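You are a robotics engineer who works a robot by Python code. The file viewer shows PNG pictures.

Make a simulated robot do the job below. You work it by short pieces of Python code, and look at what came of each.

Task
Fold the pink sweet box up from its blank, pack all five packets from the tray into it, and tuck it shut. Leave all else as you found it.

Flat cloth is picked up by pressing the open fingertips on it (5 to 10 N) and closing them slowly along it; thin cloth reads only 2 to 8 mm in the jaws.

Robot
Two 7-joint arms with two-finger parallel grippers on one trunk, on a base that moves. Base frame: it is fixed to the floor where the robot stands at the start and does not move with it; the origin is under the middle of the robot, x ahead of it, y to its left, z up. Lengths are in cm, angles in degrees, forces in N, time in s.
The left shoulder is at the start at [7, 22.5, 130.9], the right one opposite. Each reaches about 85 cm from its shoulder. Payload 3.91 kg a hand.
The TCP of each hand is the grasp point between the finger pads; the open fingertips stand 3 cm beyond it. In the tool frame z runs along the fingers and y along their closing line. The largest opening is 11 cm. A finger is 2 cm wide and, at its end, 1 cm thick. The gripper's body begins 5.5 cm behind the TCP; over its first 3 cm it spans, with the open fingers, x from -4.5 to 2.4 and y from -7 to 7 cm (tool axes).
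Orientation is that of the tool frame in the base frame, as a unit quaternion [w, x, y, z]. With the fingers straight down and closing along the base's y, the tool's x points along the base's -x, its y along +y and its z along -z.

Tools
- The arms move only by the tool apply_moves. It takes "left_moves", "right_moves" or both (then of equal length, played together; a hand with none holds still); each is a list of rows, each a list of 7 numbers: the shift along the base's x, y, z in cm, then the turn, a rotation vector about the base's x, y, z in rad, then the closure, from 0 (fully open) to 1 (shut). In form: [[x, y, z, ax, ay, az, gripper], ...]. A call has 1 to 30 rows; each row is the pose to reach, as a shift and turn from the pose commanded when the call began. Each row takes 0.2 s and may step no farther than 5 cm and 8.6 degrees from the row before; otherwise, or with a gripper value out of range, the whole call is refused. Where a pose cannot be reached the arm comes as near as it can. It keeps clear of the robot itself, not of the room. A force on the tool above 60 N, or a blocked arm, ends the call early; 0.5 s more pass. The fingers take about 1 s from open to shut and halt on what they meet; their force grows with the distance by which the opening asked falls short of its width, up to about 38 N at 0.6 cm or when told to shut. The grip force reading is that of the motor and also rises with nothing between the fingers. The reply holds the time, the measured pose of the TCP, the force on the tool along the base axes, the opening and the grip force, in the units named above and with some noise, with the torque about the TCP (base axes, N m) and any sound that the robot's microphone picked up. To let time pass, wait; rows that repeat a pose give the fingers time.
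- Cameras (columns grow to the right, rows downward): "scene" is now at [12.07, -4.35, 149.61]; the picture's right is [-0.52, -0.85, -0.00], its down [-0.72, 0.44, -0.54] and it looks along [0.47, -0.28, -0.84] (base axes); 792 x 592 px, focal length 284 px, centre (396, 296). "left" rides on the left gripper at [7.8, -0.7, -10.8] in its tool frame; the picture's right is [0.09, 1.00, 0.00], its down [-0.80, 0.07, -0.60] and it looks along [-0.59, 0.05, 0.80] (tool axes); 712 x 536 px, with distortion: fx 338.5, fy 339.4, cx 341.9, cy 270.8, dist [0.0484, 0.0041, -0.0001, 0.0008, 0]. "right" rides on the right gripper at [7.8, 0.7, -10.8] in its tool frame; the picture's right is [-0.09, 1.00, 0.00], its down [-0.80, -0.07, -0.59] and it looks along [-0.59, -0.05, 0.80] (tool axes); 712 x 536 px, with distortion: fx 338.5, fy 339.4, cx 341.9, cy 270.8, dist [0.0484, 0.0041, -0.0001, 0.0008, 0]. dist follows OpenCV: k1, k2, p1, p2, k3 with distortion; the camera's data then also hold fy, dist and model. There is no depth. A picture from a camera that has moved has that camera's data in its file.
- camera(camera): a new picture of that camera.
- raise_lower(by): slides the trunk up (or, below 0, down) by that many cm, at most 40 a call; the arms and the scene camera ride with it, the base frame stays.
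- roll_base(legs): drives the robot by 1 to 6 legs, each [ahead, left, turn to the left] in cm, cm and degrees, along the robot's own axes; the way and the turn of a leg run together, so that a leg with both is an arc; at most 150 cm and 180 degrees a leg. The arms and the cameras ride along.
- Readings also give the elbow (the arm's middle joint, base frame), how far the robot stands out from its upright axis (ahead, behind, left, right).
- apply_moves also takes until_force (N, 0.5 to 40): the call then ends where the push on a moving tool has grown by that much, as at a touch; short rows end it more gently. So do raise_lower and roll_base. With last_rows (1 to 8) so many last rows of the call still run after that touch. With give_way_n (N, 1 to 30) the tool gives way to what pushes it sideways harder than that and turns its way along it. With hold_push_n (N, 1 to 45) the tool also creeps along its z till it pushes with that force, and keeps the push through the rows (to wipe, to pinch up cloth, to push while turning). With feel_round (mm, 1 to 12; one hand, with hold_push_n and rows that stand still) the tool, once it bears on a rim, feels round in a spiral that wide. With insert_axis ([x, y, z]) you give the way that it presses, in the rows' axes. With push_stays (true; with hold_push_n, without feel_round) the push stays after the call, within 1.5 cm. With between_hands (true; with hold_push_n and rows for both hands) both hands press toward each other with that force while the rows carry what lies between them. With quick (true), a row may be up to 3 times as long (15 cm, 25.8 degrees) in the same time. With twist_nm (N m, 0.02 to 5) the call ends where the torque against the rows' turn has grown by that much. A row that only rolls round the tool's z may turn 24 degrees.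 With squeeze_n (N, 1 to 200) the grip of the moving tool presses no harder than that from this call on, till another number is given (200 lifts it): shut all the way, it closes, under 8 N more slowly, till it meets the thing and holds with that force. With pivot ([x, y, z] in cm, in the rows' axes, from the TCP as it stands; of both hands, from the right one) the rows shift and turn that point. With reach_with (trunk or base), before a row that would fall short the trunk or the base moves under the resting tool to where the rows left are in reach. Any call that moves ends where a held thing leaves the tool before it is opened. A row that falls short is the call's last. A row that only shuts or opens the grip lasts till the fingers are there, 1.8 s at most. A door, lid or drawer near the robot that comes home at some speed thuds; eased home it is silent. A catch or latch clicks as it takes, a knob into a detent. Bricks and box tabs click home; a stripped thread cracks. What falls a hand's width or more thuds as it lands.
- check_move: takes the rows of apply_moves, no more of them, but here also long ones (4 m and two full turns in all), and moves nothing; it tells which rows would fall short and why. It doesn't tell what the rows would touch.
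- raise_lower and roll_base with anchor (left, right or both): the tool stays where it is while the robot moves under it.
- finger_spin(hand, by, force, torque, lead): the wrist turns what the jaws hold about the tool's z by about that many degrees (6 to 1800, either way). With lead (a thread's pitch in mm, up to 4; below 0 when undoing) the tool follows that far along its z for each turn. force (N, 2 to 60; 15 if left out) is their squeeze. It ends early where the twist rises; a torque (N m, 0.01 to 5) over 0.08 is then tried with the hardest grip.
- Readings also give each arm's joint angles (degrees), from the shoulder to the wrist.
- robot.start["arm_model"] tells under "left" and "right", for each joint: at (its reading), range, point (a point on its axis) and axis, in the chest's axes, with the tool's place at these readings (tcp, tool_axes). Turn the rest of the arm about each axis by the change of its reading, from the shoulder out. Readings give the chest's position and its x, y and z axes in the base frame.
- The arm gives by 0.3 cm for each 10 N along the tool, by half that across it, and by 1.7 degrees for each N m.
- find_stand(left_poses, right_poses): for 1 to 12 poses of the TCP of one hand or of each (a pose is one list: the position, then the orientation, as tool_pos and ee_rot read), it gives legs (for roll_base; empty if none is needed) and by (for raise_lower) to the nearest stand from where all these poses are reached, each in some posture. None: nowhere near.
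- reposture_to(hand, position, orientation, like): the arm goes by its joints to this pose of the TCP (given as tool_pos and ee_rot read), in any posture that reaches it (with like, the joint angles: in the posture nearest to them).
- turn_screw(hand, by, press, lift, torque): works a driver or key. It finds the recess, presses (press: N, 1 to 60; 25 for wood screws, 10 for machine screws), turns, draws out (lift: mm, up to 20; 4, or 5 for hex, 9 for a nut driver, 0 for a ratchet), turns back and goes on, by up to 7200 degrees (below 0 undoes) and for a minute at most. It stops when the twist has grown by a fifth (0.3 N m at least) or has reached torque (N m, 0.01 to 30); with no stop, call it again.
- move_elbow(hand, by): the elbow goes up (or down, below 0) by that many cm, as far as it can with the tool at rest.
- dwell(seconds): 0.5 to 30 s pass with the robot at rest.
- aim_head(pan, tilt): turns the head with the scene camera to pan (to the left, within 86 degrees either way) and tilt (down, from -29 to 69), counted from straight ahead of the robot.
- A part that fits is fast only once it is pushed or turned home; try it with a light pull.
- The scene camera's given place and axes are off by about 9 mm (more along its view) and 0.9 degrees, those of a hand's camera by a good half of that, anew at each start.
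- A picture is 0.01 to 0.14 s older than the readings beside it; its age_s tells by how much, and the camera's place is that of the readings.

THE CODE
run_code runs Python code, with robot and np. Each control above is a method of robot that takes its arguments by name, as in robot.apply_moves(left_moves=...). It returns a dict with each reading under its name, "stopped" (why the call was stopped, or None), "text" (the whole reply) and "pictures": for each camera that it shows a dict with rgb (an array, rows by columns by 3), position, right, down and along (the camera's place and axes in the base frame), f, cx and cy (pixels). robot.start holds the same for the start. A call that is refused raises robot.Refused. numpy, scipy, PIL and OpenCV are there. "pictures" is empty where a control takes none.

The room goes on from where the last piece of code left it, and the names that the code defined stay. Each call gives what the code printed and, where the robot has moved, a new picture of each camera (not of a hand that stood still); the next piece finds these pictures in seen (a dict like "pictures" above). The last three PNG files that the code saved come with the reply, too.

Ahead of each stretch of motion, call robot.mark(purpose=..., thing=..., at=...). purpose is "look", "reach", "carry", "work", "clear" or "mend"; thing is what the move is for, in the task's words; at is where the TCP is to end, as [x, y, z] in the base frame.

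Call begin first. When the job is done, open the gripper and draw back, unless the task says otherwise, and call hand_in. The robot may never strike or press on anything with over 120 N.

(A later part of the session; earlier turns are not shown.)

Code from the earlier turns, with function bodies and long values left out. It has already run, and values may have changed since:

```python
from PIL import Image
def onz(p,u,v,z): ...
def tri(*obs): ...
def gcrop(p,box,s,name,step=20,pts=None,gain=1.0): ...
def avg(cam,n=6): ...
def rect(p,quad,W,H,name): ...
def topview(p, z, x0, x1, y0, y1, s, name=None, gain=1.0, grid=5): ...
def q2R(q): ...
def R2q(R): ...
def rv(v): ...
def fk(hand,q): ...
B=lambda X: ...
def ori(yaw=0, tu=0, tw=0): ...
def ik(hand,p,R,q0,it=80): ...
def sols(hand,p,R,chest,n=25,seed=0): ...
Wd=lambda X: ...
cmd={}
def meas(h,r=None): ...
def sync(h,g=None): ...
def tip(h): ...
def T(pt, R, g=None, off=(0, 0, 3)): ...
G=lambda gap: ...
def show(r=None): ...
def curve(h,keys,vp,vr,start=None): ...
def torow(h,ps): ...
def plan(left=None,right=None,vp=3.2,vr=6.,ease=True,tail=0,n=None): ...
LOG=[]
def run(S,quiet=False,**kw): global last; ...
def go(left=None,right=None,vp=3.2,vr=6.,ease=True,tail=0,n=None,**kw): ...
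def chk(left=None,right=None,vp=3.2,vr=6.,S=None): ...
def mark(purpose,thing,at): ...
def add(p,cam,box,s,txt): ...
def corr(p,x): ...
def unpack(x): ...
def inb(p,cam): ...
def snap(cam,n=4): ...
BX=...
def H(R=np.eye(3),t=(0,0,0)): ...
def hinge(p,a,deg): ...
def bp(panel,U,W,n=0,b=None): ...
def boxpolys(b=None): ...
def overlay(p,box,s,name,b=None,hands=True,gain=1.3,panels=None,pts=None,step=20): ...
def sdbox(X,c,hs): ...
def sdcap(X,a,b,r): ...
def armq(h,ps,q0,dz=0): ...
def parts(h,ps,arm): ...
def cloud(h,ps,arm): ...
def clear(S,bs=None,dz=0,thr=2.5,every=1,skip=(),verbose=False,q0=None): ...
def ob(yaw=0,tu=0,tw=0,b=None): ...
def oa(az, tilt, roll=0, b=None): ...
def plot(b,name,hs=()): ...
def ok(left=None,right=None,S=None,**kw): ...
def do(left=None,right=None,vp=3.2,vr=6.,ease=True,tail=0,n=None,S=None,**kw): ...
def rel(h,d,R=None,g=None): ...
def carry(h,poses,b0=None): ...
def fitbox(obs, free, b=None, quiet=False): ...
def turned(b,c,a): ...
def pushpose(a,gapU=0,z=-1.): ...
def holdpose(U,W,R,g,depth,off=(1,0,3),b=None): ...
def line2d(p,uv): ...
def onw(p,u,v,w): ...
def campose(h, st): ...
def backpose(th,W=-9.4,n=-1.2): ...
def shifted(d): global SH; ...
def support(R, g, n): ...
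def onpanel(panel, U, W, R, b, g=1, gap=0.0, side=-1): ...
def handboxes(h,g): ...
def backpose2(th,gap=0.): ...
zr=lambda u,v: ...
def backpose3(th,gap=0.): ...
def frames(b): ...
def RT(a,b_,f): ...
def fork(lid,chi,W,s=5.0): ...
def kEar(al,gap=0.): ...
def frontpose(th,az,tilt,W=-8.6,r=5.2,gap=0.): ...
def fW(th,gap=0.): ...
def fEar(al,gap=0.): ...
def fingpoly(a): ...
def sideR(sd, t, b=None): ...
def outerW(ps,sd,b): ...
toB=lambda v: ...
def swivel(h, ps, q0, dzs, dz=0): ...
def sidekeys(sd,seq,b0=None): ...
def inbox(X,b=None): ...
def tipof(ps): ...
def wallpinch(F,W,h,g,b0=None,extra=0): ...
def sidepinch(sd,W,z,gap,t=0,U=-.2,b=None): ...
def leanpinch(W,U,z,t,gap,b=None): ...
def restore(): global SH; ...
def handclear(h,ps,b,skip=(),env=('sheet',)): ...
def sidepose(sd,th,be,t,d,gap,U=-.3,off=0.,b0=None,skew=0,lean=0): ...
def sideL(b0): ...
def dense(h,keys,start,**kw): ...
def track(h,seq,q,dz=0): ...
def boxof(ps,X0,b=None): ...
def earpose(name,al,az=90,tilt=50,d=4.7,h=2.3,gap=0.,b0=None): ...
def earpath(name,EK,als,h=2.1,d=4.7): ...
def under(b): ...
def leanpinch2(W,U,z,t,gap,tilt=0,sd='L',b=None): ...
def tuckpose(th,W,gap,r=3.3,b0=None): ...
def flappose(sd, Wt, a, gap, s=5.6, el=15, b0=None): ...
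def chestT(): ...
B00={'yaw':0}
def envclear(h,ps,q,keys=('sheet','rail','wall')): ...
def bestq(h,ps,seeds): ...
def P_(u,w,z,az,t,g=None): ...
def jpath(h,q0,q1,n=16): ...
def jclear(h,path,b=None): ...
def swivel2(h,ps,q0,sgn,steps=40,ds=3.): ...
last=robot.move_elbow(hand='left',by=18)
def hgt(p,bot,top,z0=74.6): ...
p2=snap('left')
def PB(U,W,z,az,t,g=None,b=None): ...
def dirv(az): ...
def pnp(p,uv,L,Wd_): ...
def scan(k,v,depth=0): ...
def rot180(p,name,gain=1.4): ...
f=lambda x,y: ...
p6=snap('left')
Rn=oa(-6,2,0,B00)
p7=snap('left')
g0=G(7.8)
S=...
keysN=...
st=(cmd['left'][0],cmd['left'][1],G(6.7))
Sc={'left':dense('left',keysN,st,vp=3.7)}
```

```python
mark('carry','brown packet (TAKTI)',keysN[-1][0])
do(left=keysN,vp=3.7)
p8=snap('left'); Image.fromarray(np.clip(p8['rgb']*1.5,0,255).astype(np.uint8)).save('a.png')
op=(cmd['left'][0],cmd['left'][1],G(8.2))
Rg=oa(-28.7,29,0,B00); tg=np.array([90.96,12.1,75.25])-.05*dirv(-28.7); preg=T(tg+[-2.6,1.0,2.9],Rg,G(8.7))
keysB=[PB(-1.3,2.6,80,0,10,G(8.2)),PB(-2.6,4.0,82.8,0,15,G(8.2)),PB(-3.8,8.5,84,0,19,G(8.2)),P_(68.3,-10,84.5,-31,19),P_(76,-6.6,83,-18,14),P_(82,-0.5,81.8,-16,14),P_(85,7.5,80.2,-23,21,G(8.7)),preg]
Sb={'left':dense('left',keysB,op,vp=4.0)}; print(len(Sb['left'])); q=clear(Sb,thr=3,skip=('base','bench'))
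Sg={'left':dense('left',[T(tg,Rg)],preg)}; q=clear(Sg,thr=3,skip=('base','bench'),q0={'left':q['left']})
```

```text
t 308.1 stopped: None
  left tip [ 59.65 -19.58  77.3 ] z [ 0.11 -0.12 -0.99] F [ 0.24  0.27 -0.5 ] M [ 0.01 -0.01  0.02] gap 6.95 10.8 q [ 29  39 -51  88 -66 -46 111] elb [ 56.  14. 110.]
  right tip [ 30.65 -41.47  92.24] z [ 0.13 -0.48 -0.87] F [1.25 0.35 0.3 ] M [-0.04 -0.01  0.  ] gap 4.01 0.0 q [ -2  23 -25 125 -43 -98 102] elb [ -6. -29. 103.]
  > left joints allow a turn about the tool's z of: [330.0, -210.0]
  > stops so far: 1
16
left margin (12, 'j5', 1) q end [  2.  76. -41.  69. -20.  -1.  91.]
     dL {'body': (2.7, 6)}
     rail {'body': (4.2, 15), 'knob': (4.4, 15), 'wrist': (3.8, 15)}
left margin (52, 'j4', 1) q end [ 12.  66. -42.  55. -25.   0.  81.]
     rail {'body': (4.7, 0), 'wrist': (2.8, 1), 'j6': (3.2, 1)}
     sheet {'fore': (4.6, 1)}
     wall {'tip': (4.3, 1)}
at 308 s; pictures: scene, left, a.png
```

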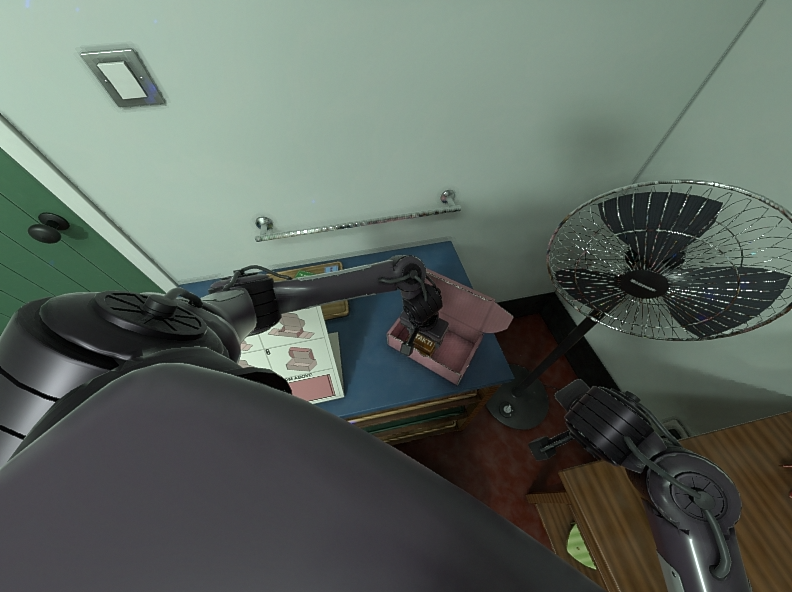

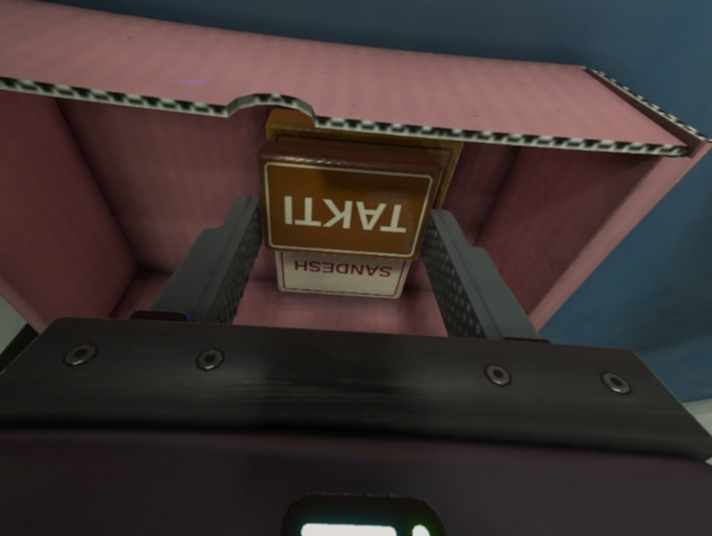

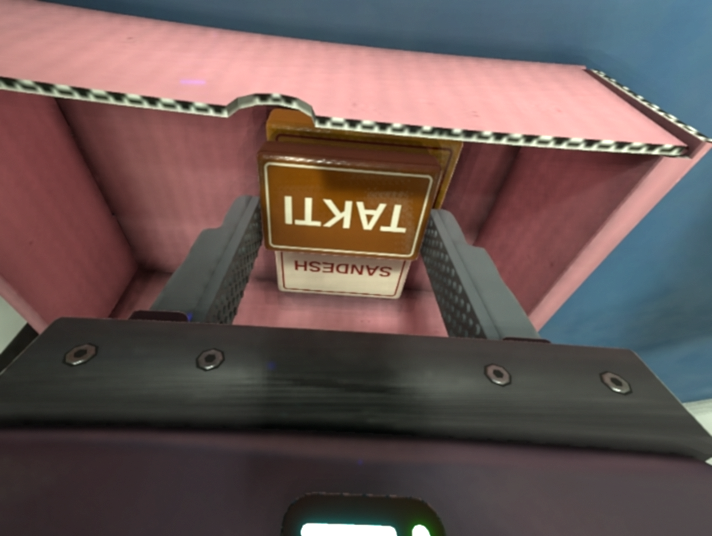

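```python
dn=PB(-0.7,2.6,76.9,0,9,1.)
run({'left':[dn,(dn[0],dn[1],G(8.2))]},quiet=True); print(last['left_finger_gap'],B(last['left_contact_force']))
mark('reach','green packet (TIL KHAJA)',T(tg,Rg)[0])
do(left=keysB,vp=4.0)
p9=snap('left'); topview(p9,76.2,84,98,-1,20,45,'tv.png',gain=1.4,grid=1)
s1=snap('scene'); overlay(s1,(380,255,525,395),6,'s.png',hands=False,panels=[])
```

```text
8.26 [-0.08 -0.85 -1.3 ]
t 313.3 stopped: None
  left tip [88.12 13.09 78.23] z [ 0.43 -0.24 -0.87] F [-0.74 -0.31  0.2 ] M [0.   0.   0.04] gap 8.64 0.1 q [  1  78 -42  71 -19  -1  93] elb [ 56.  30. 123.]
  right tip [ 30.69 -41.43  92.24] z [ 0.13 -0.48 -0.87] F [ 0.39  0.11 -0.1 ] M [0.   0.02 0.  ] gap 4.01 0.1 q [ -2  23 -25 125 -43 -98 102] elb [ -6. -29. 103.]
  > left joints allow a turn about the tool's z of: [270.0, -350.0]
  > stops so far: 1
at 313 s; pictures: scene, left, tv.png, s.png
```

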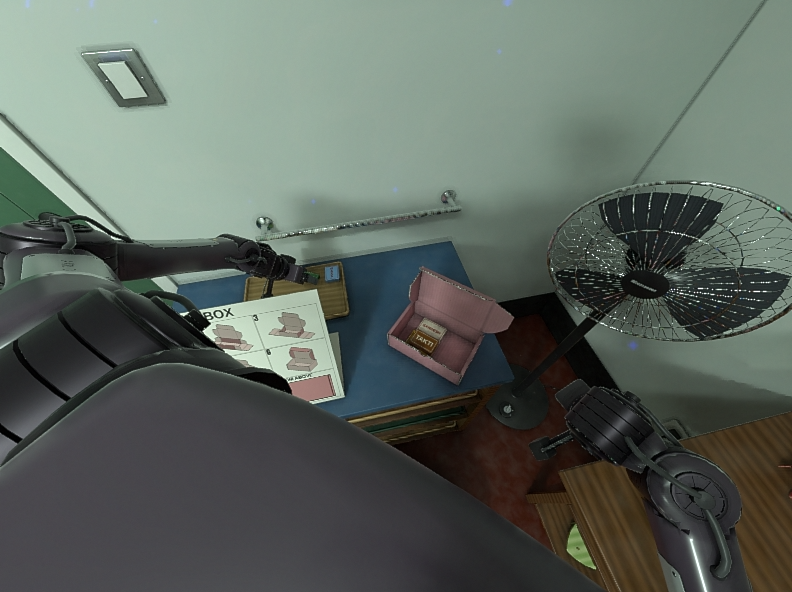

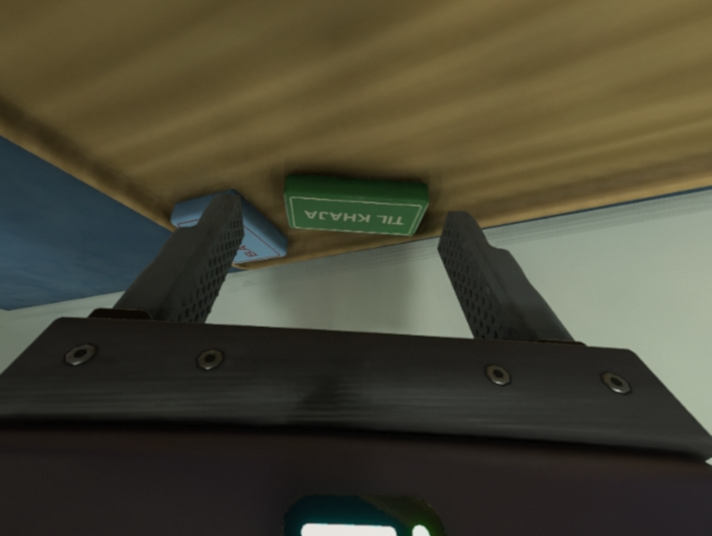

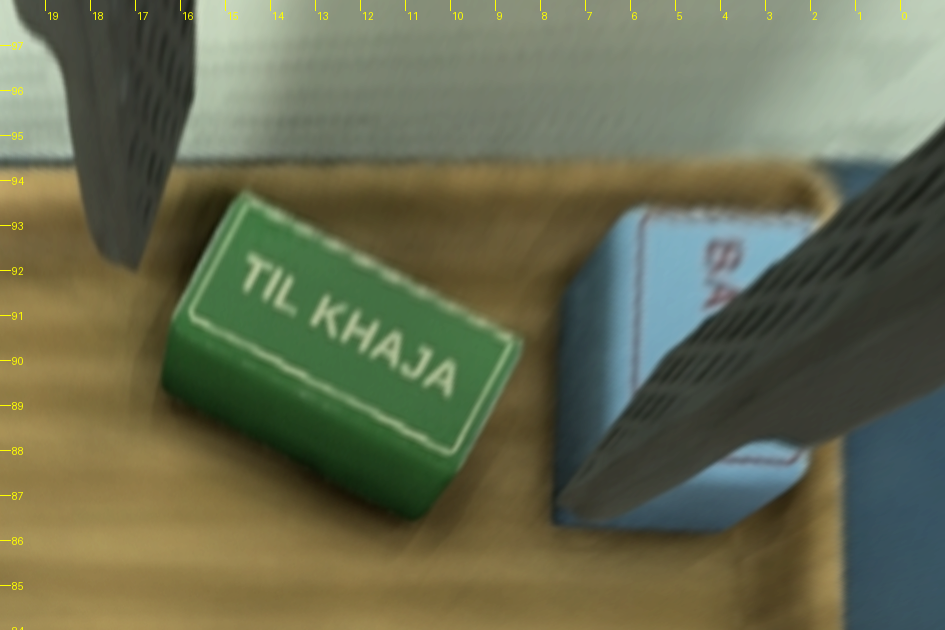

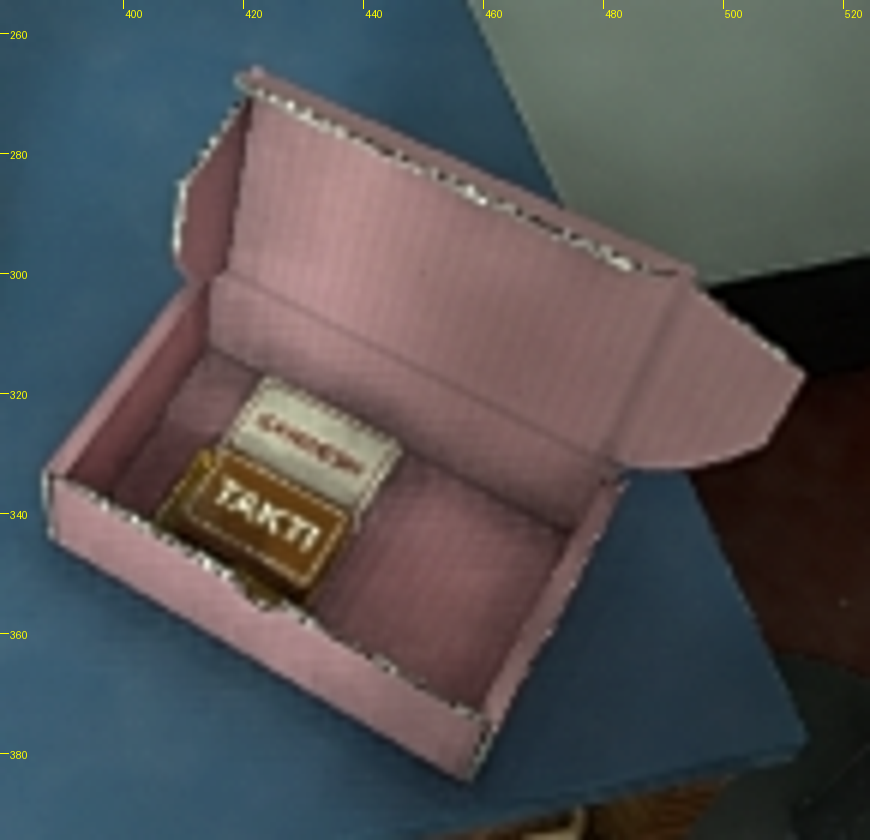

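```python
tg=np.array([90.85,12.2,75.25]); gg=T(tg,Rg,G(8.5))
Sd=plan(left=[T(tg+[-.7,.35,1.3],Rg,G(8.5)),gg],vp=1.7); Sd['left']+=[(gg[0],gg[1],1.0)]
keysG=[T(tg+[-1.3,.3,2.0],Rg),P_(85.5,7.5,79.8,-24,23),P_(82,-0.5,81.8,-17,15),P_(76,-6.6,83,-18,15),P_(68.3,-10,84.5,-31,20),PB(-3.4,8.3,84,0,24),PB(-0.3,3.3,82,0,28),PB(2.9,2.6,79.5,0,29),PB(3.6,2.6,76.8,0,29)]
Sc={'left':dense('left',keysG,(gg[0],gg[1],G(7.1)),vp=3.7)}; print(len(Sc['left'])); q=clear(Sd,thr=2,skip=('bench',)); q=clear(Sc,thr=2.5,skip=('base','bench'),q0={'left':q['left']})
run(Sd,squeeze_n=12)
gap=last['left_finger_gap']
assert last['stopped'] is None and 6.6<gap<7.8
mark('carry','green packet (TIL KHAJA)',keysG[-1][0])
do(left=keysG,vp=3.7)
p10=snap('left'); Image.fromarray(np.clip(p10['rgb']*1.5,0,255).astype(np.uint8)).save('a.png')
```

```text
18
left margin (53, 'j4', 2) q end [ 12.  67. -43.  55. -25.   0.  82.]
     rail {'wrist': (2.8, 1)}
left margin (20, 'j5', 8) q end [ 23.  44. -58.  93. -24. -49.  87.]
     dL {'body': (1.4, 16)}
     iL {'body': (2.5, 17)}
     rail {'wrist': (3.1, 0), 'body': (3.9, 1)}
     sL {'body': (2.5, 17)}
t 315.8 stopped: None
  left tip [90.58 12.09 75.37] z [ 0.42 -0.24 -0.87] F [-0.19 -0.05  0.4 ] M [0. 0. 0.] gap 7.44 7.1 q [ 11  68 -43  56 -24   1  83] elb [ 56.  27. 119.]
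  right tip [ 30.69 -41.43  92.25] z [ 0.13 -0.48 -0.87] F [-0.62  0.35  0.  ] M [ 0.02 -0.03  0.03] gap 4.01 0.1 q [ -2  23 -25 125 -43 -98 102] elb [ -6. -29. 103.]
  > left joints allow a turn about the tool's z of: [300.0, -340.0]
  > stops so far: 1
t 319.8 stopped: None
  left tip [ 62.89 -22.6   77.13] z [ 0.35 -0.34 -0.87] F [-0.36 -0.2  -0.4 ] M [0.02 0.03 0.02] gap 7.42 10.6 q [ 23  45 -59  94 -24 -49  88] elb [ 55.  17. 111.]
  right tip [ 30.66 -41.47  92.24] z [ 0.13 -0.48 -0.87] F [-0.64  0.44  0.8 ] M [-0.02 -0.04  0.  ] gap 4.01 0.0 q [ -2  23 -26 125 -43 -98 102] elb [ -6. -29. 103.]
  > left joints allow a turn about the tool's z of: [320.0, -180.0]
  > stops so far: 1
at 320 s; pictures: scene, left, a.png
```

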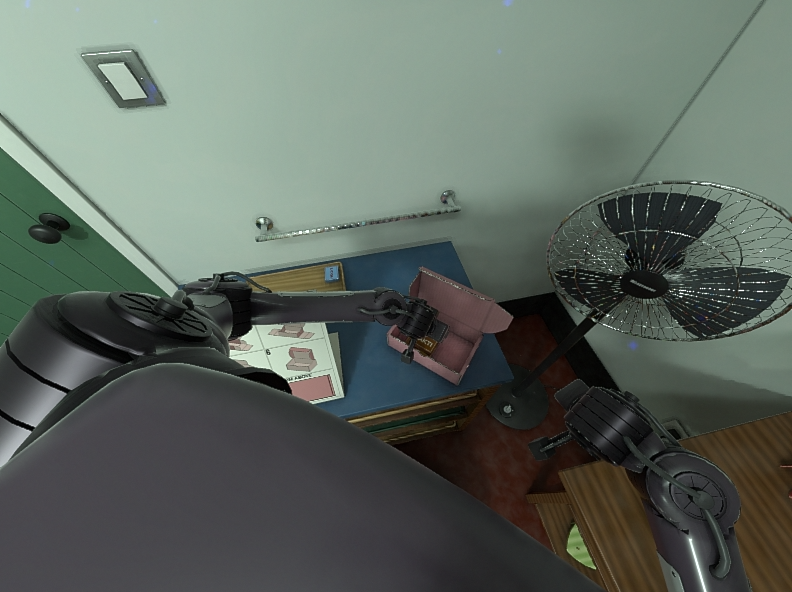

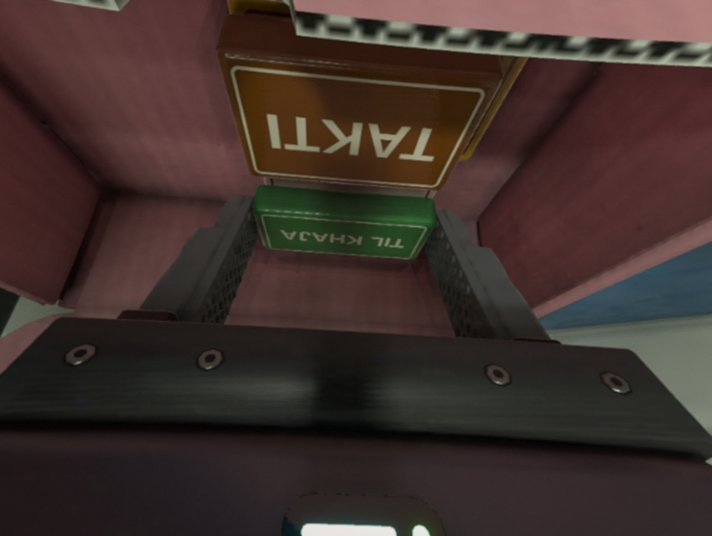

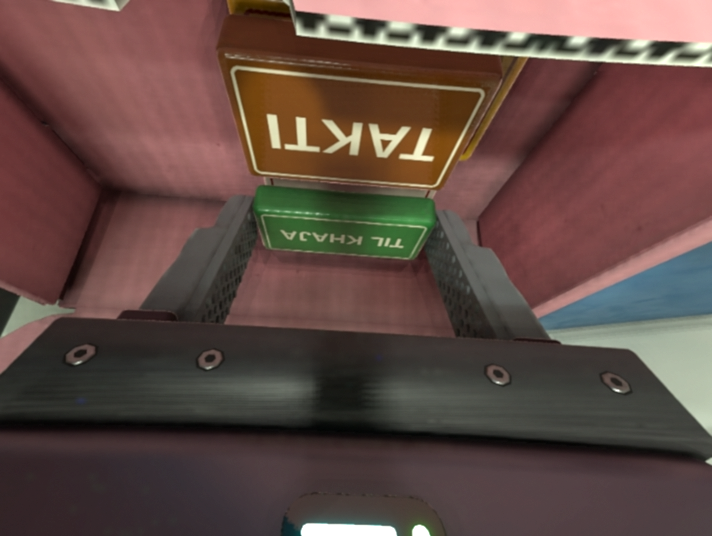

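```python
op=(cmd['left'][0],cmd['left'][1],G(8.5))
Ru=oa(-2,27,0,B00); tu=np.array([90.2,4.0,75.25]); preu=T(tu+[-1.6,0.2,3.0],Ru,G(5.6))
keysB=[PB(2.4,2.5,79.8,0,29,G(8.5)),PB(-0.6,3.4,82.4,0,27,G(8.0)),PB(-3.6,8.5,84,0,23,G(7)),P_(68.3,-10,84.5,-30,20),P_(76,-6.6,83,-16,16),P_(83,-0.8,81.3,-8,19,G(5.6)),preu]
Sb={'left':dense('left',keysB,op,vp=4.0)}; print(len(Sb['left'])); q=clear(Sb,thr=3,skip=('base','bench'))
Sg={'left':dense('left',[T(tu,Ru)],preu)}; q=clear(Sg,thr=3,skip=('base','bench'),q0={'left':q['left']})
```

```text
15
left margin (20, 'j5', 8) q end [ 17.  62. -37.  69. -37. -31. 110.]
     dL {'carr': (2.6, 0), 'body': (1.7, 0)}
     rail {'knob': (4.4, 14)}
     sheet {'j6': (4.7, 8)}
left margin (49, 'j5', 0) q end [ 21.  56. -40.  59. -33. -29. 104.]
     rail {'j6': (4.5, 1)}
     sheet {'fore': (3.7, 1)}
at 320 s; pictures: none, as the robot has not moved
```

```python
mark('clear','green packet (TIL KHAJA)',keysB[1][0])
run({'left':[op]},quiet=True); print(last['left_finger_gap'])
mark('reach','blue packet (BATASA)',T(tu,Ru)[0])
do(left=keysB,vp=4.0)
p11=snap('left'); topview(p11,76.25,84,97,-2,10,65,'tv.png',gain=1.4,grid=1)
s1=snap('scene'); overlay(s1,(380,255,525,395),6,'s.png',hands=False,panels=[])
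gcrop(p11,(220,130,470,310),4,'a.png',step=10,gain=1.7); print(p11['position'])
```

```text
8.52
t 324.6 stopped: None
  left tip [88.57  4.06 78.35] z [ 0.46 -0.02 -0.89] F [-0.24 -0.27 -0.6 ] M [ 0.01 -0.01  0.  ] gap 5.8 0.0 q [ 17  63 -38  70 -36 -31 111] elb [ 57.  25. 117.]
  right tip [ 30.69 -41.42  92.24] z [ 0.13 -0.48 -0.87] F [ 0.18 -0.26 -0.6 ] M [ 0.01 -0.03 -0.01] gap 4.01 0.1 q [ -2  23 -25 125 -44 -98 102] elb [ -6. -29. 103.]
  > left joints allow a turn about the tool's z of: [320.0, -310.0]
  > stops so far: 1
[76.07  4.01 86.84]
at 325 s; pictures: scene, left, tv.png, s.png, a.png
```

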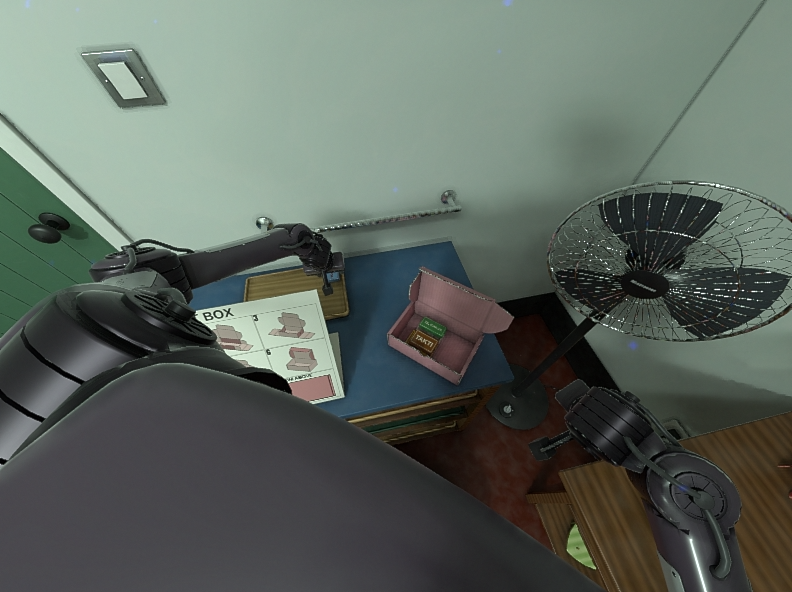

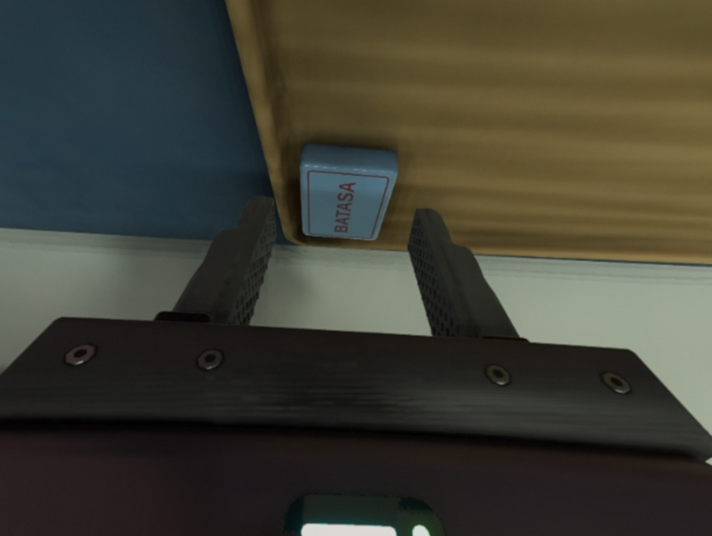

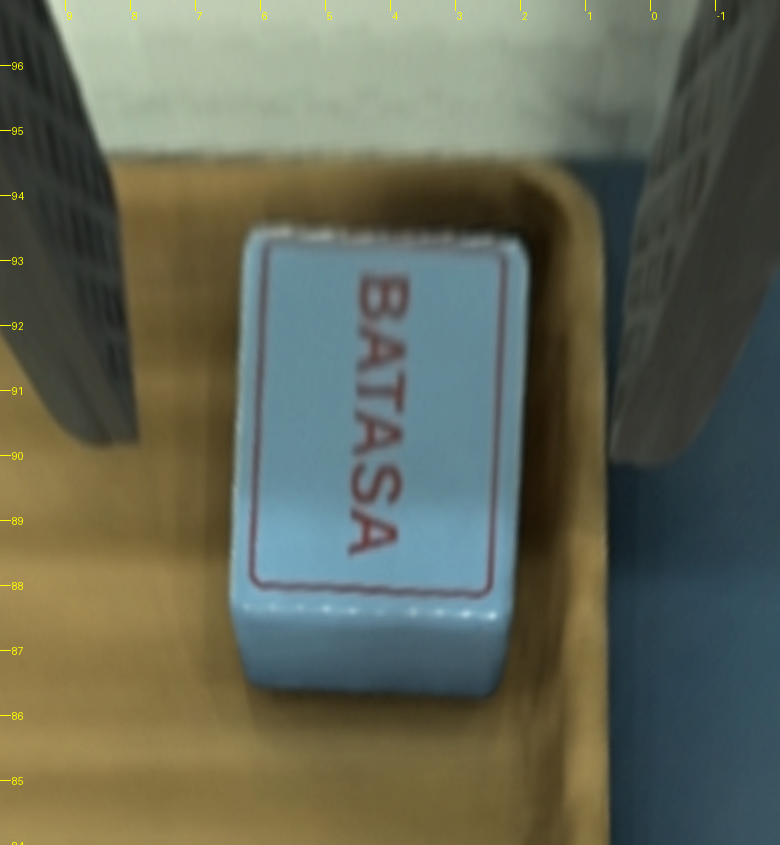

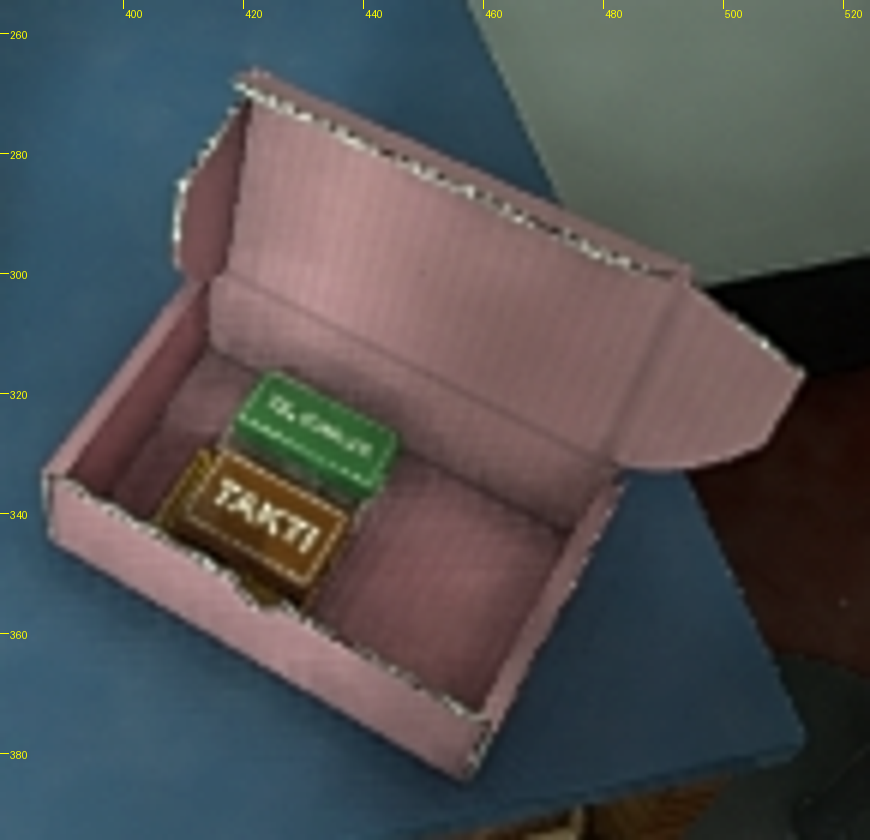

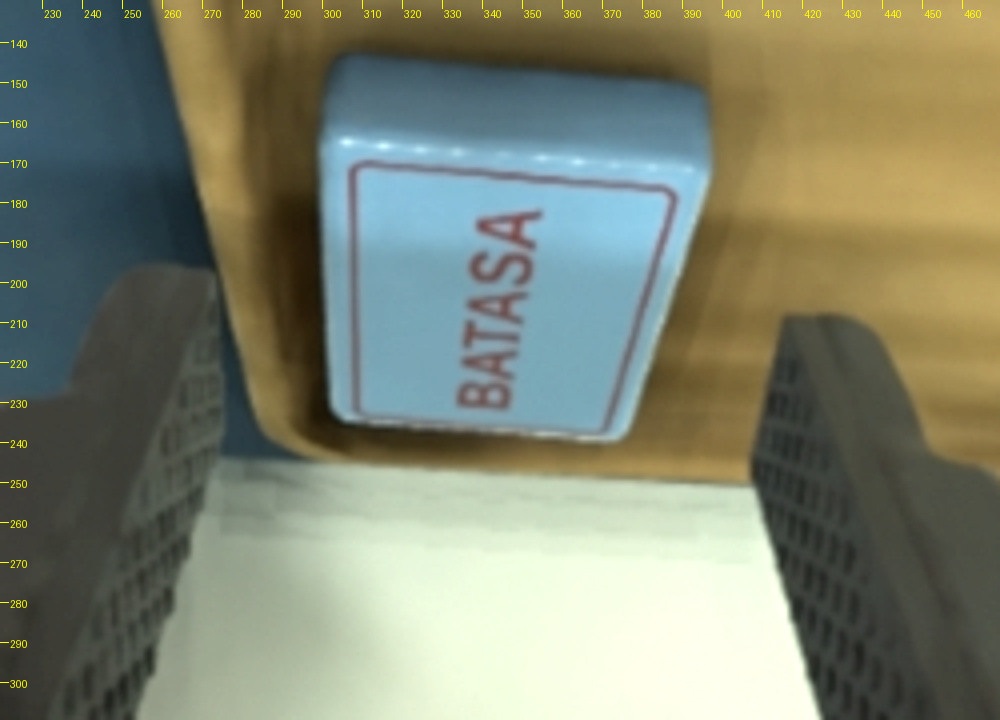

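```python
Ru=oa(-2,24.5,0,B00); g0=G(5.7)
keysU=[T([90.4,4.45,77.2],Ru,g0),T([90.75,4.5,76.35],Ru,g0),T([90.8,4.85,76.12],Ru,g0),T([90.8,5.2,75.98],Ru,g0),T([90.8,5.35,75.65],Ru,g0),T([90.8,5.4,75.25],Ru,g0)]
Sd={'left':[T([89.6,4.25,77.9],oa(-2,25.7,0,B00),g0)]+keysU[:2]+keysU[1:]}
q=clear(Sd,thr=3,skip=('bench',))
keysV=[T([89.6,5.2,77.4],Ru),P_(84.5,0,81,-7,20),P_(76.3,-6.6,83,-16,16),P_(68.3,-10,84.5,-30,19),PB(-3.4,8.0,84,0,21),PB(-2,-1.5,83,0,21),PB(0.2,-5.1,80,0,21),PB(1.5,-5.2,77,0,21),PB(1.8,-5.2,75.2,0,21)]
Sc={'left':dense('left',keysV,(keysU[-1][0],Ru,G(4.5)),vp=3.7)}; print(len(Sc['left'])); q=clear(Sc,thr=2.5,skip=('base','bench'),q0={'left':q['left']})
print(handclear('left',PB(1.8,-5.2,75.2,0,21,G(5.2)),BX,skip=('base',))[:8])
```

```text
left margin (44, 'j5', 1) q end [ 23.  56. -39.  54. -37. -26. 102.]
     rail {'knob': (3.8, 0), 'wrist': (3.1, 1), 'j6': (3.1, 7)}
     sheet {'fore': (4.6, 7)}
19
left margin (20, 'j5', 7) q end [ 29.  32. -62.  85. -39. -55.  99.]
     eFR {'carr': (2.1, 18), 'body': (1.8, 18)}
     iR {'carr': (1.4, 18), 'body': (1.3, 18)}
     oR {'carr': (2.0, 18), 'body': (1.4, 18)}
     rail {'wrist': (3.7, 0), 'knob': (3.6, 1)}
     sR {'carr': (1.4, 18), 'body': (1.2, 18)}
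[(1.0, 'fing', 'iR'), (1.1, 'carr', 'iR'), (1.1, 'carr', 'sR'), (1.1, 'fing', 'sR'), (1.2, 'body', 'sR'), (1.3, 'body', 'iR'), (1.3, 'fing', 'eKR'), (1.4, 'body', 'oR')]
at 325 s; pictures: none, as the robot has not moved
```

```python
run(Sd,until_force=5)
if last['stopped'] is None:
    run({'left':[(cmd['left'][0],cmd['left'][1],1.0)]},squeeze_n=12)
p12=snap('left'); gcrop(p12,(220,130,470,310),4,'a.png',step=10,gain=1.7)
```

```text
t 327.4 stopped: None
  left tip [90.76  5.36 75.26] z [ 0.42 -0.02 -0.91] F [-0.29 -0.08  0.5 ] M [-0.01  0.02  0.  ] gap 5.8 0.3 q [ 22  56 -39  55 -37 -26 103] elb [ 57.  22. 115.]
  right tip [ 30.69 -41.43  92.25] z [ 0.13 -0.48 -0.87] F [0.94 0.36 0.  ] M [ 0.01 -0.02 -0.03] gap 4.01 0.0 q [ -2  23 -25 125 -44 -98 102] elb [ -6. -29. 103.]
  > left joints allow a turn about the tool's z of: [330.0, -310.0]
  > stops so far: 1
t 328.8 stopped: None
  left tip [90.77  5.31 75.25] z [ 0.42 -0.02 -0.91] F [-0.77 -0.21  0.1 ] M [ 0.01 -0.05 -0.01] gap 4.46 9.8 q [ 22  56 -39  55 -37 -26 102] elb [ 57.  22. 115.]
  right tip [ 30.69 -41.43  92.25] z [ 0.13 -0.48 -0.87] F [-0.02  0.82 -0.1 ] M [-0.03  0.   -0.02] gap 4.01 0.1 q [ -2  23 -25 125 -44 -98 102] elb [ -6. -29. 103.]
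  > left joints allow a turn about the tool's z of: [330.0, -310.0]
  > stops so far: 1
at 329 s; pictures: scene, left, a.png
```

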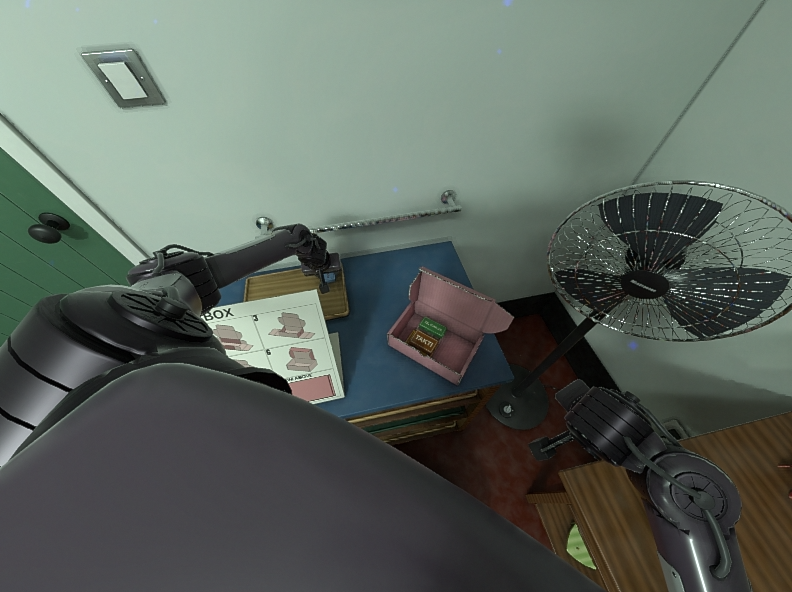

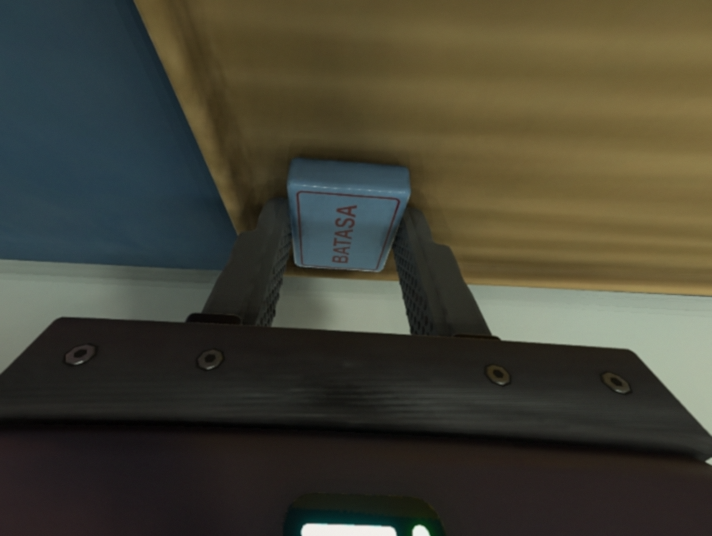

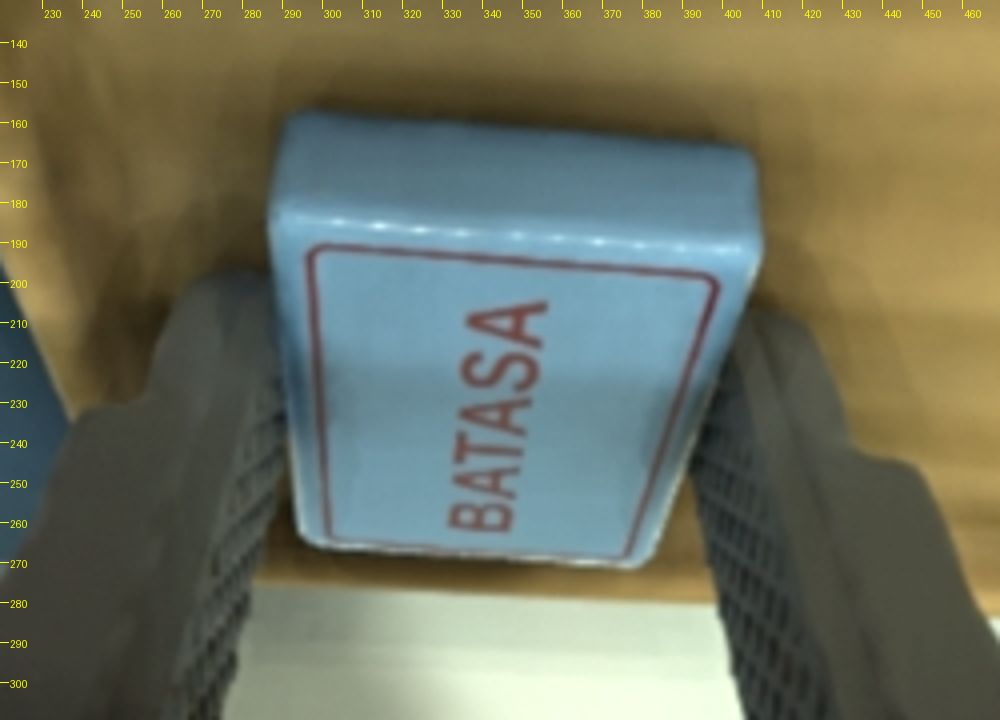

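```python
mark('carry','blue packet (BATASA)',keysV[-1][0])
do(left=keysV,vp=3.7,tail=1)
p13=snap('left'); overlay(p13,(0,0,712,536),1.5,'a.png',hands=False,step=40,panels=['F','iR','lid','dR'],gain=1.6)
```

```text
t 333.0 stopped: None
  left tip [ 56.08 -26.89  75.1 ] z [ 0.25 -0.26 -0.93] F [-0.06 -0.54 -0.6 ] M [-0.02 -0.03 -0.02] gap 4.46 9.4 q [ 29  33 -62  86 -39 -54 100] elb [ 54.  11. 109.]
  right tip [ 30.65 -41.49  92.24] z [ 0.14 -0.48 -0.87] F [0.26 0.18 0.  ] M [-0.01 -0.02  0.01] gap 4.01 0.0 q [ -2  23 -25 125 -43 -98 102] elb [ -6. -29. 103.]
  > left joints allow a turn about the tool's z of: [340.0, -180.0]
  > stops so far: 1
at 333 s; pictures: scene, left, a.png
```

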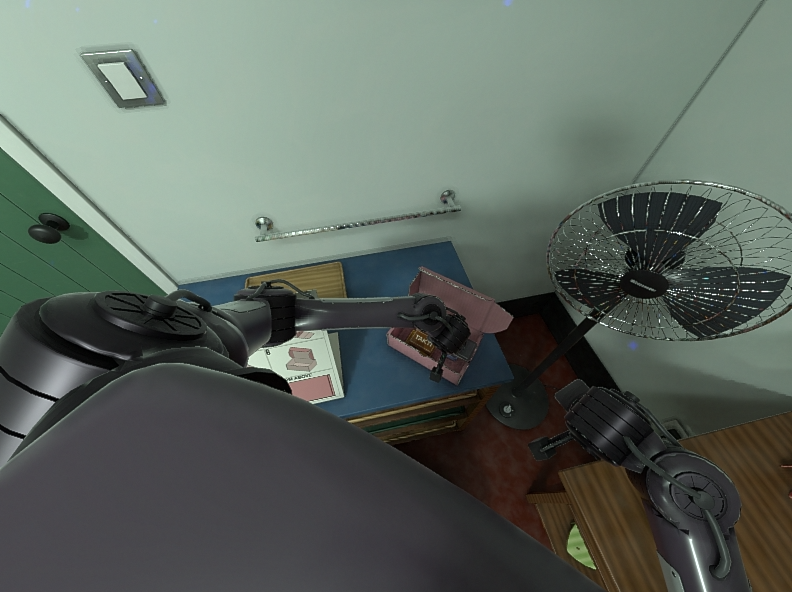

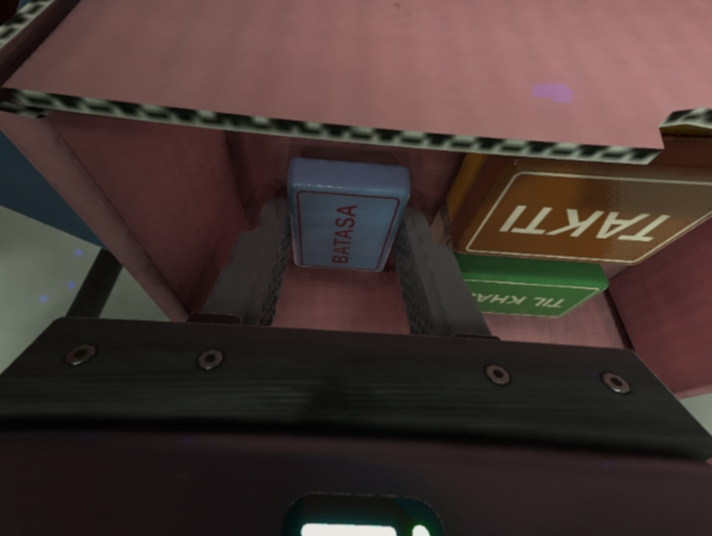

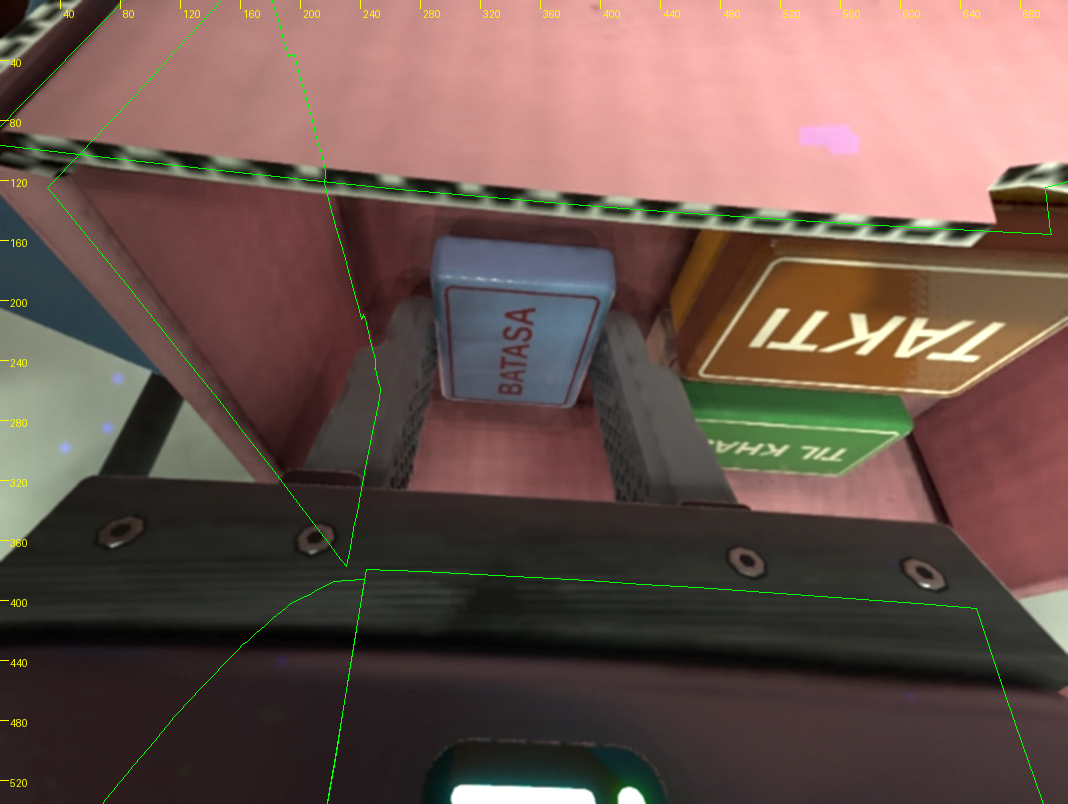

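```python
Mb=frames(BX)['base'][:3,:3]
for i,r in enumerate(LOG):
    if r['clock']<195 or r['clock']>272: continue
    s='%3d t%.0f '%(i,r['clock'])
    for h in('left','right'):
        p,R=meas(h,r); s+=' | %s tip %s z %s F %s Mz %.2f gap %.1f/%.0f'%(h[0],np.round(inbox(p+3*R[:,2]),1),np.round(Mb.T@R[:,2],2),np.round(Mb.T@B(r[h+'_contact_force']),1),r[h+'_wrist_torque'][2],r[h+'_finger_gap'],r[h+'_grasp_force'])
    print(s)
for k,P in boxpolys(dict(BX,u=0,w=0,z=0,yaw=0,K=0,lid=0,tuck=0,dR=0,dL=0)).items():
    if k in('lid','tuck','dR','K'): print(k,np.round(P[:,:2],1).tolist())
```

```text
53 t195  | l tip [ -5.5 -10.2   2.2] z [ 0.67 -0.11 -0.73] F [-0.2  0.7  0.1] Mz 0.02 gap 0.0/13 | r tip [10.9 -0.9  1. ] z [-0.05  0.62 -0.79] F [-0.7 -0.5  6.6] Mz -0.01 gap 0.9/24
 54 t202  | l tip [-24.5  -0.8  -5.5] z [ 0.74 -0.05 -0.67] F [ 0.3 -1.   0.8] Mz 0.02 gap 5.0/0 | r tip [10.7  1.4  1.1] z [ 0.02  0.62 -0.79] F [ 1.1 -2.   7.5] Mz 0.10 gap 0.9/24
 55 t205  | l tip [-13.    1.6   9.5] z [ 0.68  0.22 -0.7 ] F [-0.8 -0.4  0.6] Mz 0.04 gap 5.0/0 | r tip [10.7  1.4  1. ] z [ 0.03  0.62 -0.78] F [ 1.  -1.5  6.5] Mz 0.00 gap 0.9/24
 56 t209  | l tip [-8.9  2.   3.6] z [ 0.06  0.67 -0.74] F [ 2.5 -0.1  2.8] Mz -0.01 gap 5.0/1 | r tip [10.7  1.4  1. ] z [ 0.02  0.62 -0.79] F [0.4 1.7 6.2] Mz 0.02 gap 0.9/24
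 57 t212  | l tip [-10.3   1.9   2.5] z [ 0.03  0.67 -0.74] F [-2.4  0.1  7. ] Mz -0.06 gap 0.9/24 | r tip [10.7  1.3  0.9] z [ 0.03  0.61 -0.79] F [3.1 1.5 4.5] Mz 0.07 gap 0.9/24
 58 t215  | l tip [-10.1   1.7   1.1] z [ 0.03  0.65 -0.76] F [-12.4   2.6  42.2] Mz -0.20 gap 0.9/11 | r tip [10.9  1.1  0.8] z [ 0.03  0.61 -0.79] F [5.3 0.7 1.3] Mz -0.17 gap 0.9/24
 59 t217  | l tip [-10.1   1.8   1.6] z [ 0.03  0.65 -0.76] F [0.3 0.5 0. ] Mz -0.02 gap 3.0/0 | r tip [10.8  1.3  0.9] z [ 0.02  0.62 -0.78] F [ 1.5 -2.2  5.7] Mz 0.05 gap 0.9/25
 60 t222  | l tip [-12.7   8.5  22.4] z [ 1.   -0.05  0.  ] F [-0.6 -0.  -0.1] Mz -0.01 gap 4.1/0 | r tip [10.7  1.3  0.9] z [ 0.03  0.62 -0.78] F [ 1.2 -1.7  6. ] Mz 0.15 gap 0.9/24
 61 t223  | l tip [-7.1  7.6 22.4] z [ 1.   -0.04 -0.  ] F [ 0.6 -0.7  0.9] Mz -0.01 gap 3.4/0 | r tip [10.7  1.3  0.9] z [ 0.02  0.62 -0.78] F [ 1.7 -2.   5.5] Mz 0.14 gap 0.9/24
 62 t230  | l tip [-7.3  3.7 18.7] z [ 1.   -0.04 -0.01] F [-0.6 -2.  -0.3] Mz -0.10 gap 0.2/20 | r tip [10.7  1.4  1. ] z [ 0.03  0.62 -0.78] F [0.4 0.7 7.5] Mz -0.17 gap 0.9/24
 63 t235  | l tip [-12.2   9.3  19. ] z [ 0.84 -0.12 -0.53] F [-0.2 -0.3 -0.1] Mz 0.04 gap 0.0/9 | r tip [10.6  1.4  1. ] z [ 0.03  0.62 -0.78] F [0.6 0.5 5.6] Mz 0.02 gap 0.9/24
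 64 t238  | l tip [-12.4   5.3  12.2] z [ 0.92 -0.09 -0.37] F [-1.2  3.1 -0.4] Mz 0.04 gap 3.8/0 | r tip [10.4  1.5  1.1] z [ 0.01  0.63 -0.78] F [-0.3 -1.7  8.3] Mz 0.49 gap 0.9/24
 65 t240  | l tip [-11.3   4.4  12. ] z [ 0.92 -0.1  -0.37] F [-5.3  0.4  2. ] Mz -0.11 gap 3.8/0 | r tip [10.7  1.5  0.9] z [ 0.03  0.62 -0.78] F [ 3.  -0.   5.6] Mz -0.15 gap 0.9/24
 66 t245  | l tip [-5.   6.2 13. ] z [ 0.96 -0.15 -0.24] F [-1.1 -1.   0.4] Mz -0.02 gap 2.6/0 | r tip [10.7  1.5  0.9] z [ 0.03  0.62 -0.79] F [2.7 0.5 5.2] Mz -0.07 gap 0.9/24
 67 t250  | l tip [-27.1  12.7  18.3] z [ 0.33  0.28 -0.9 ] F [ 0.3 -0.6 -0.3] Mz 0.00 gap 7.0/0 | r tip [10.7  1.4  0.9] z [ 0.02  0.62 -0.78] F [ 0.8 -0.1  5.8] Mz 0.09 gap 0.9/24
 68 t254  | l tip [-27.   12.7  18.4] z [ 0.33  0.28 -0.9 ] F [-0.3  0.2  0.9] Mz -0.01 gap 7.0/0 | r tip [  4.2 -10.6   1. ] z [ 0.62 -0.01 -0.78] F [ 1.4 -1.3  8.3] Mz 0.12 gap 0.9/24
 69 t259  | l tip [-27.1  12.7  18.4] z [ 0.33  0.28 -0.9 ] F [ 0.4 -0.   0.5] Mz 0.01 gap 7.0/0 | r tip [ -3.5 -12.2  17.8] z [ 0.48  0.14 -0.87] F [-0.8  0.5  0. ] Mz 0.03 gap 4.0/0
 70 t264  | l tip [-4.2  9.  12.6] z [ 0.41 -0.   -0.91] F [-0.5  0.6  1.2] Mz -0.02 gap 10.4/0 | r tip [ -6.3 -33.4  17.8] z [ 0.43 -0.25 -0.87] F [-0.1  0.6  0.2] Mz 0.01 gap 4.0/0
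 71 t271  | l tip [-7.8 43.9  7.1] z [ 0.28  0.03 -0.96] F [ 0.3 -0.2  0.8] Mz 0.02 gap 10.4/0 | r tip [ -6.2 -33.5  17.9] z [ 0.43 -0.25 -0.87] F [-0.2 -0.3 -0.4] Mz 0.00 gap 4.0/0
K [[6.6, -10.6], [13.0, -10.6], [13.0, 10.6], [6.6, 10.6]]
lid [[13.0, -9.7], [26.0, -9.7], [26.0, 9.7], [13.0, 9.7]]
tuck [[26.0, -9.4], [30.5, -9.2], [31.5, -8.7], [31.9, -7.6], [31.9, 7.6], [31.5, 8.7], [30.5, 9.2], [26.0, 9.4]]
dR [[13.3, -9.7], [13.4, -10.6], [14.1, -11.8], [15.2, -12.8], [16.8, -14.0], [18.7, -15.2], [23.4, -15.2], [25.3, -9.7]]
at 333 s; pictures: none, as the robot has not moved
```

```python
op=(cmd['left'][0],cmd['left'][1],G(5.2))
LP=lambda U,z,t,gap,W=10.47: leanpinch(W,U,z,t,gap)
keysL=[PB(0.6,-5.2,78.5,0,21,G(5.2)),PB(-1.6,-3.5,82.0,0,23,G(4.5)),PB(-3.6,4,83.3,0,29,G(3.0)),LP(-4.3,8.3,34,3.0,10.2),LP(-2.9,6.1,35,3.0),LP(0,2.0,35,3.0)]
SL=dense('left',keysL,op,vp=2.8)
FP=lambda Wt,a,gap,s=5.5,el=22,b0=None: flappose('R',Wt,a,gap,s,el,b0)
print([np.round(inbox(tipof(k)),1) for k in (cmd['right'],FP(19,-2,3.8),FP(13.6,-1.9,3.8))])
keysR=[FP(23,2,3.8,7.5,35),FP(17.5,-2,3.8,5.7,23),FP(13.6,-1.9,3.8)]
SR=dense('right',keysR,cmd['right'],vp=3.0); print(len(SL),len(SR))
N=max(len(SL),len(SR))
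SL=dense('left',keysL,op,n=N); SR=dense('right',keysR,cmd['right'],n=N)
q=clear({'left':SL,'right':SR},thr=2.5,skip=('base','bench'))
seq=[(13.6,0,3.8),(13.6,2,3.8),(13.5,3.3,3.8),(12.2,3.2,3.7),(10.3,2.9,3.4),(7.8,2.7,3.0),(5.5,2.55,2.7)]
q2=clear({'right':[FP(*x) for x in seq]},thr=2.5,skip=('base','dR'),q0=q)
```

```text
[array([ -6.3, -33.5,  17.8]), array([ 11.6, -19. ,  11.3]), array([ 11.5, -13.6,  11.3])]
13 28
left margin (26, 'j4', 16) q end [ 18.  60. -66. 100.  -5. -40.  83.]
     F {'carr': (1.8, 27), 'body': (1.1, 27)}
     eFL {'carr': (1.8, 27), 'body': (1.3, 27)}
     eFR {'carr': (2.4, 0)}
     iL {'carr': (1.5, 27), 'body': (1.1, 27)}
     iR {'fing': (0.9, 2), 'carr': (1.7, 0), 'body': (2.1, 0)}
     oL {'carr': (1.4, 27), 'body': (1.1, 27)}
     oR {'carr': (2.2, 0), 'body': (2.2, 0)}
     sL {'carr': (1.3, 27), 'body': (1.0, 27)}
     sR {'carr': (1.7, 0), 'body': (2.0, 0), 'fing': (1.0, 1)}
     sheet {'j5': (0.2, 27), 'fore': (2.0, 27)}
right margin (1, 'j5', 21) q end [  58.   -2. -108.    8.  -12.   73.   56.]
     dR {'tip': (0.9, 27), 'fing': (0.5, 27)}
     fan {'j6': (3.8, 25), 'j5': (5.8, 22), 'body': (4.5, 26), 'wrist': (5.6, 26)}
right margin (0, 'j4', 3) q end [ 59.  -9. -74.   5. -61.  48.   8.]
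     fan {'j6': (5.9, 0)}
     lid {'tip': (0.1, 6), 'fing': (0.1, 6), 'carr': (2.3, 6), 'knob': (2.0, 6)}
     other {'tip': (1.5, 6), 'fing': (1.7, 6), 'body': (2.9, 6)}
     tuck {'knob': (2.3, 6)}
at 333 s; pictures: none, as the robot has not moved
```

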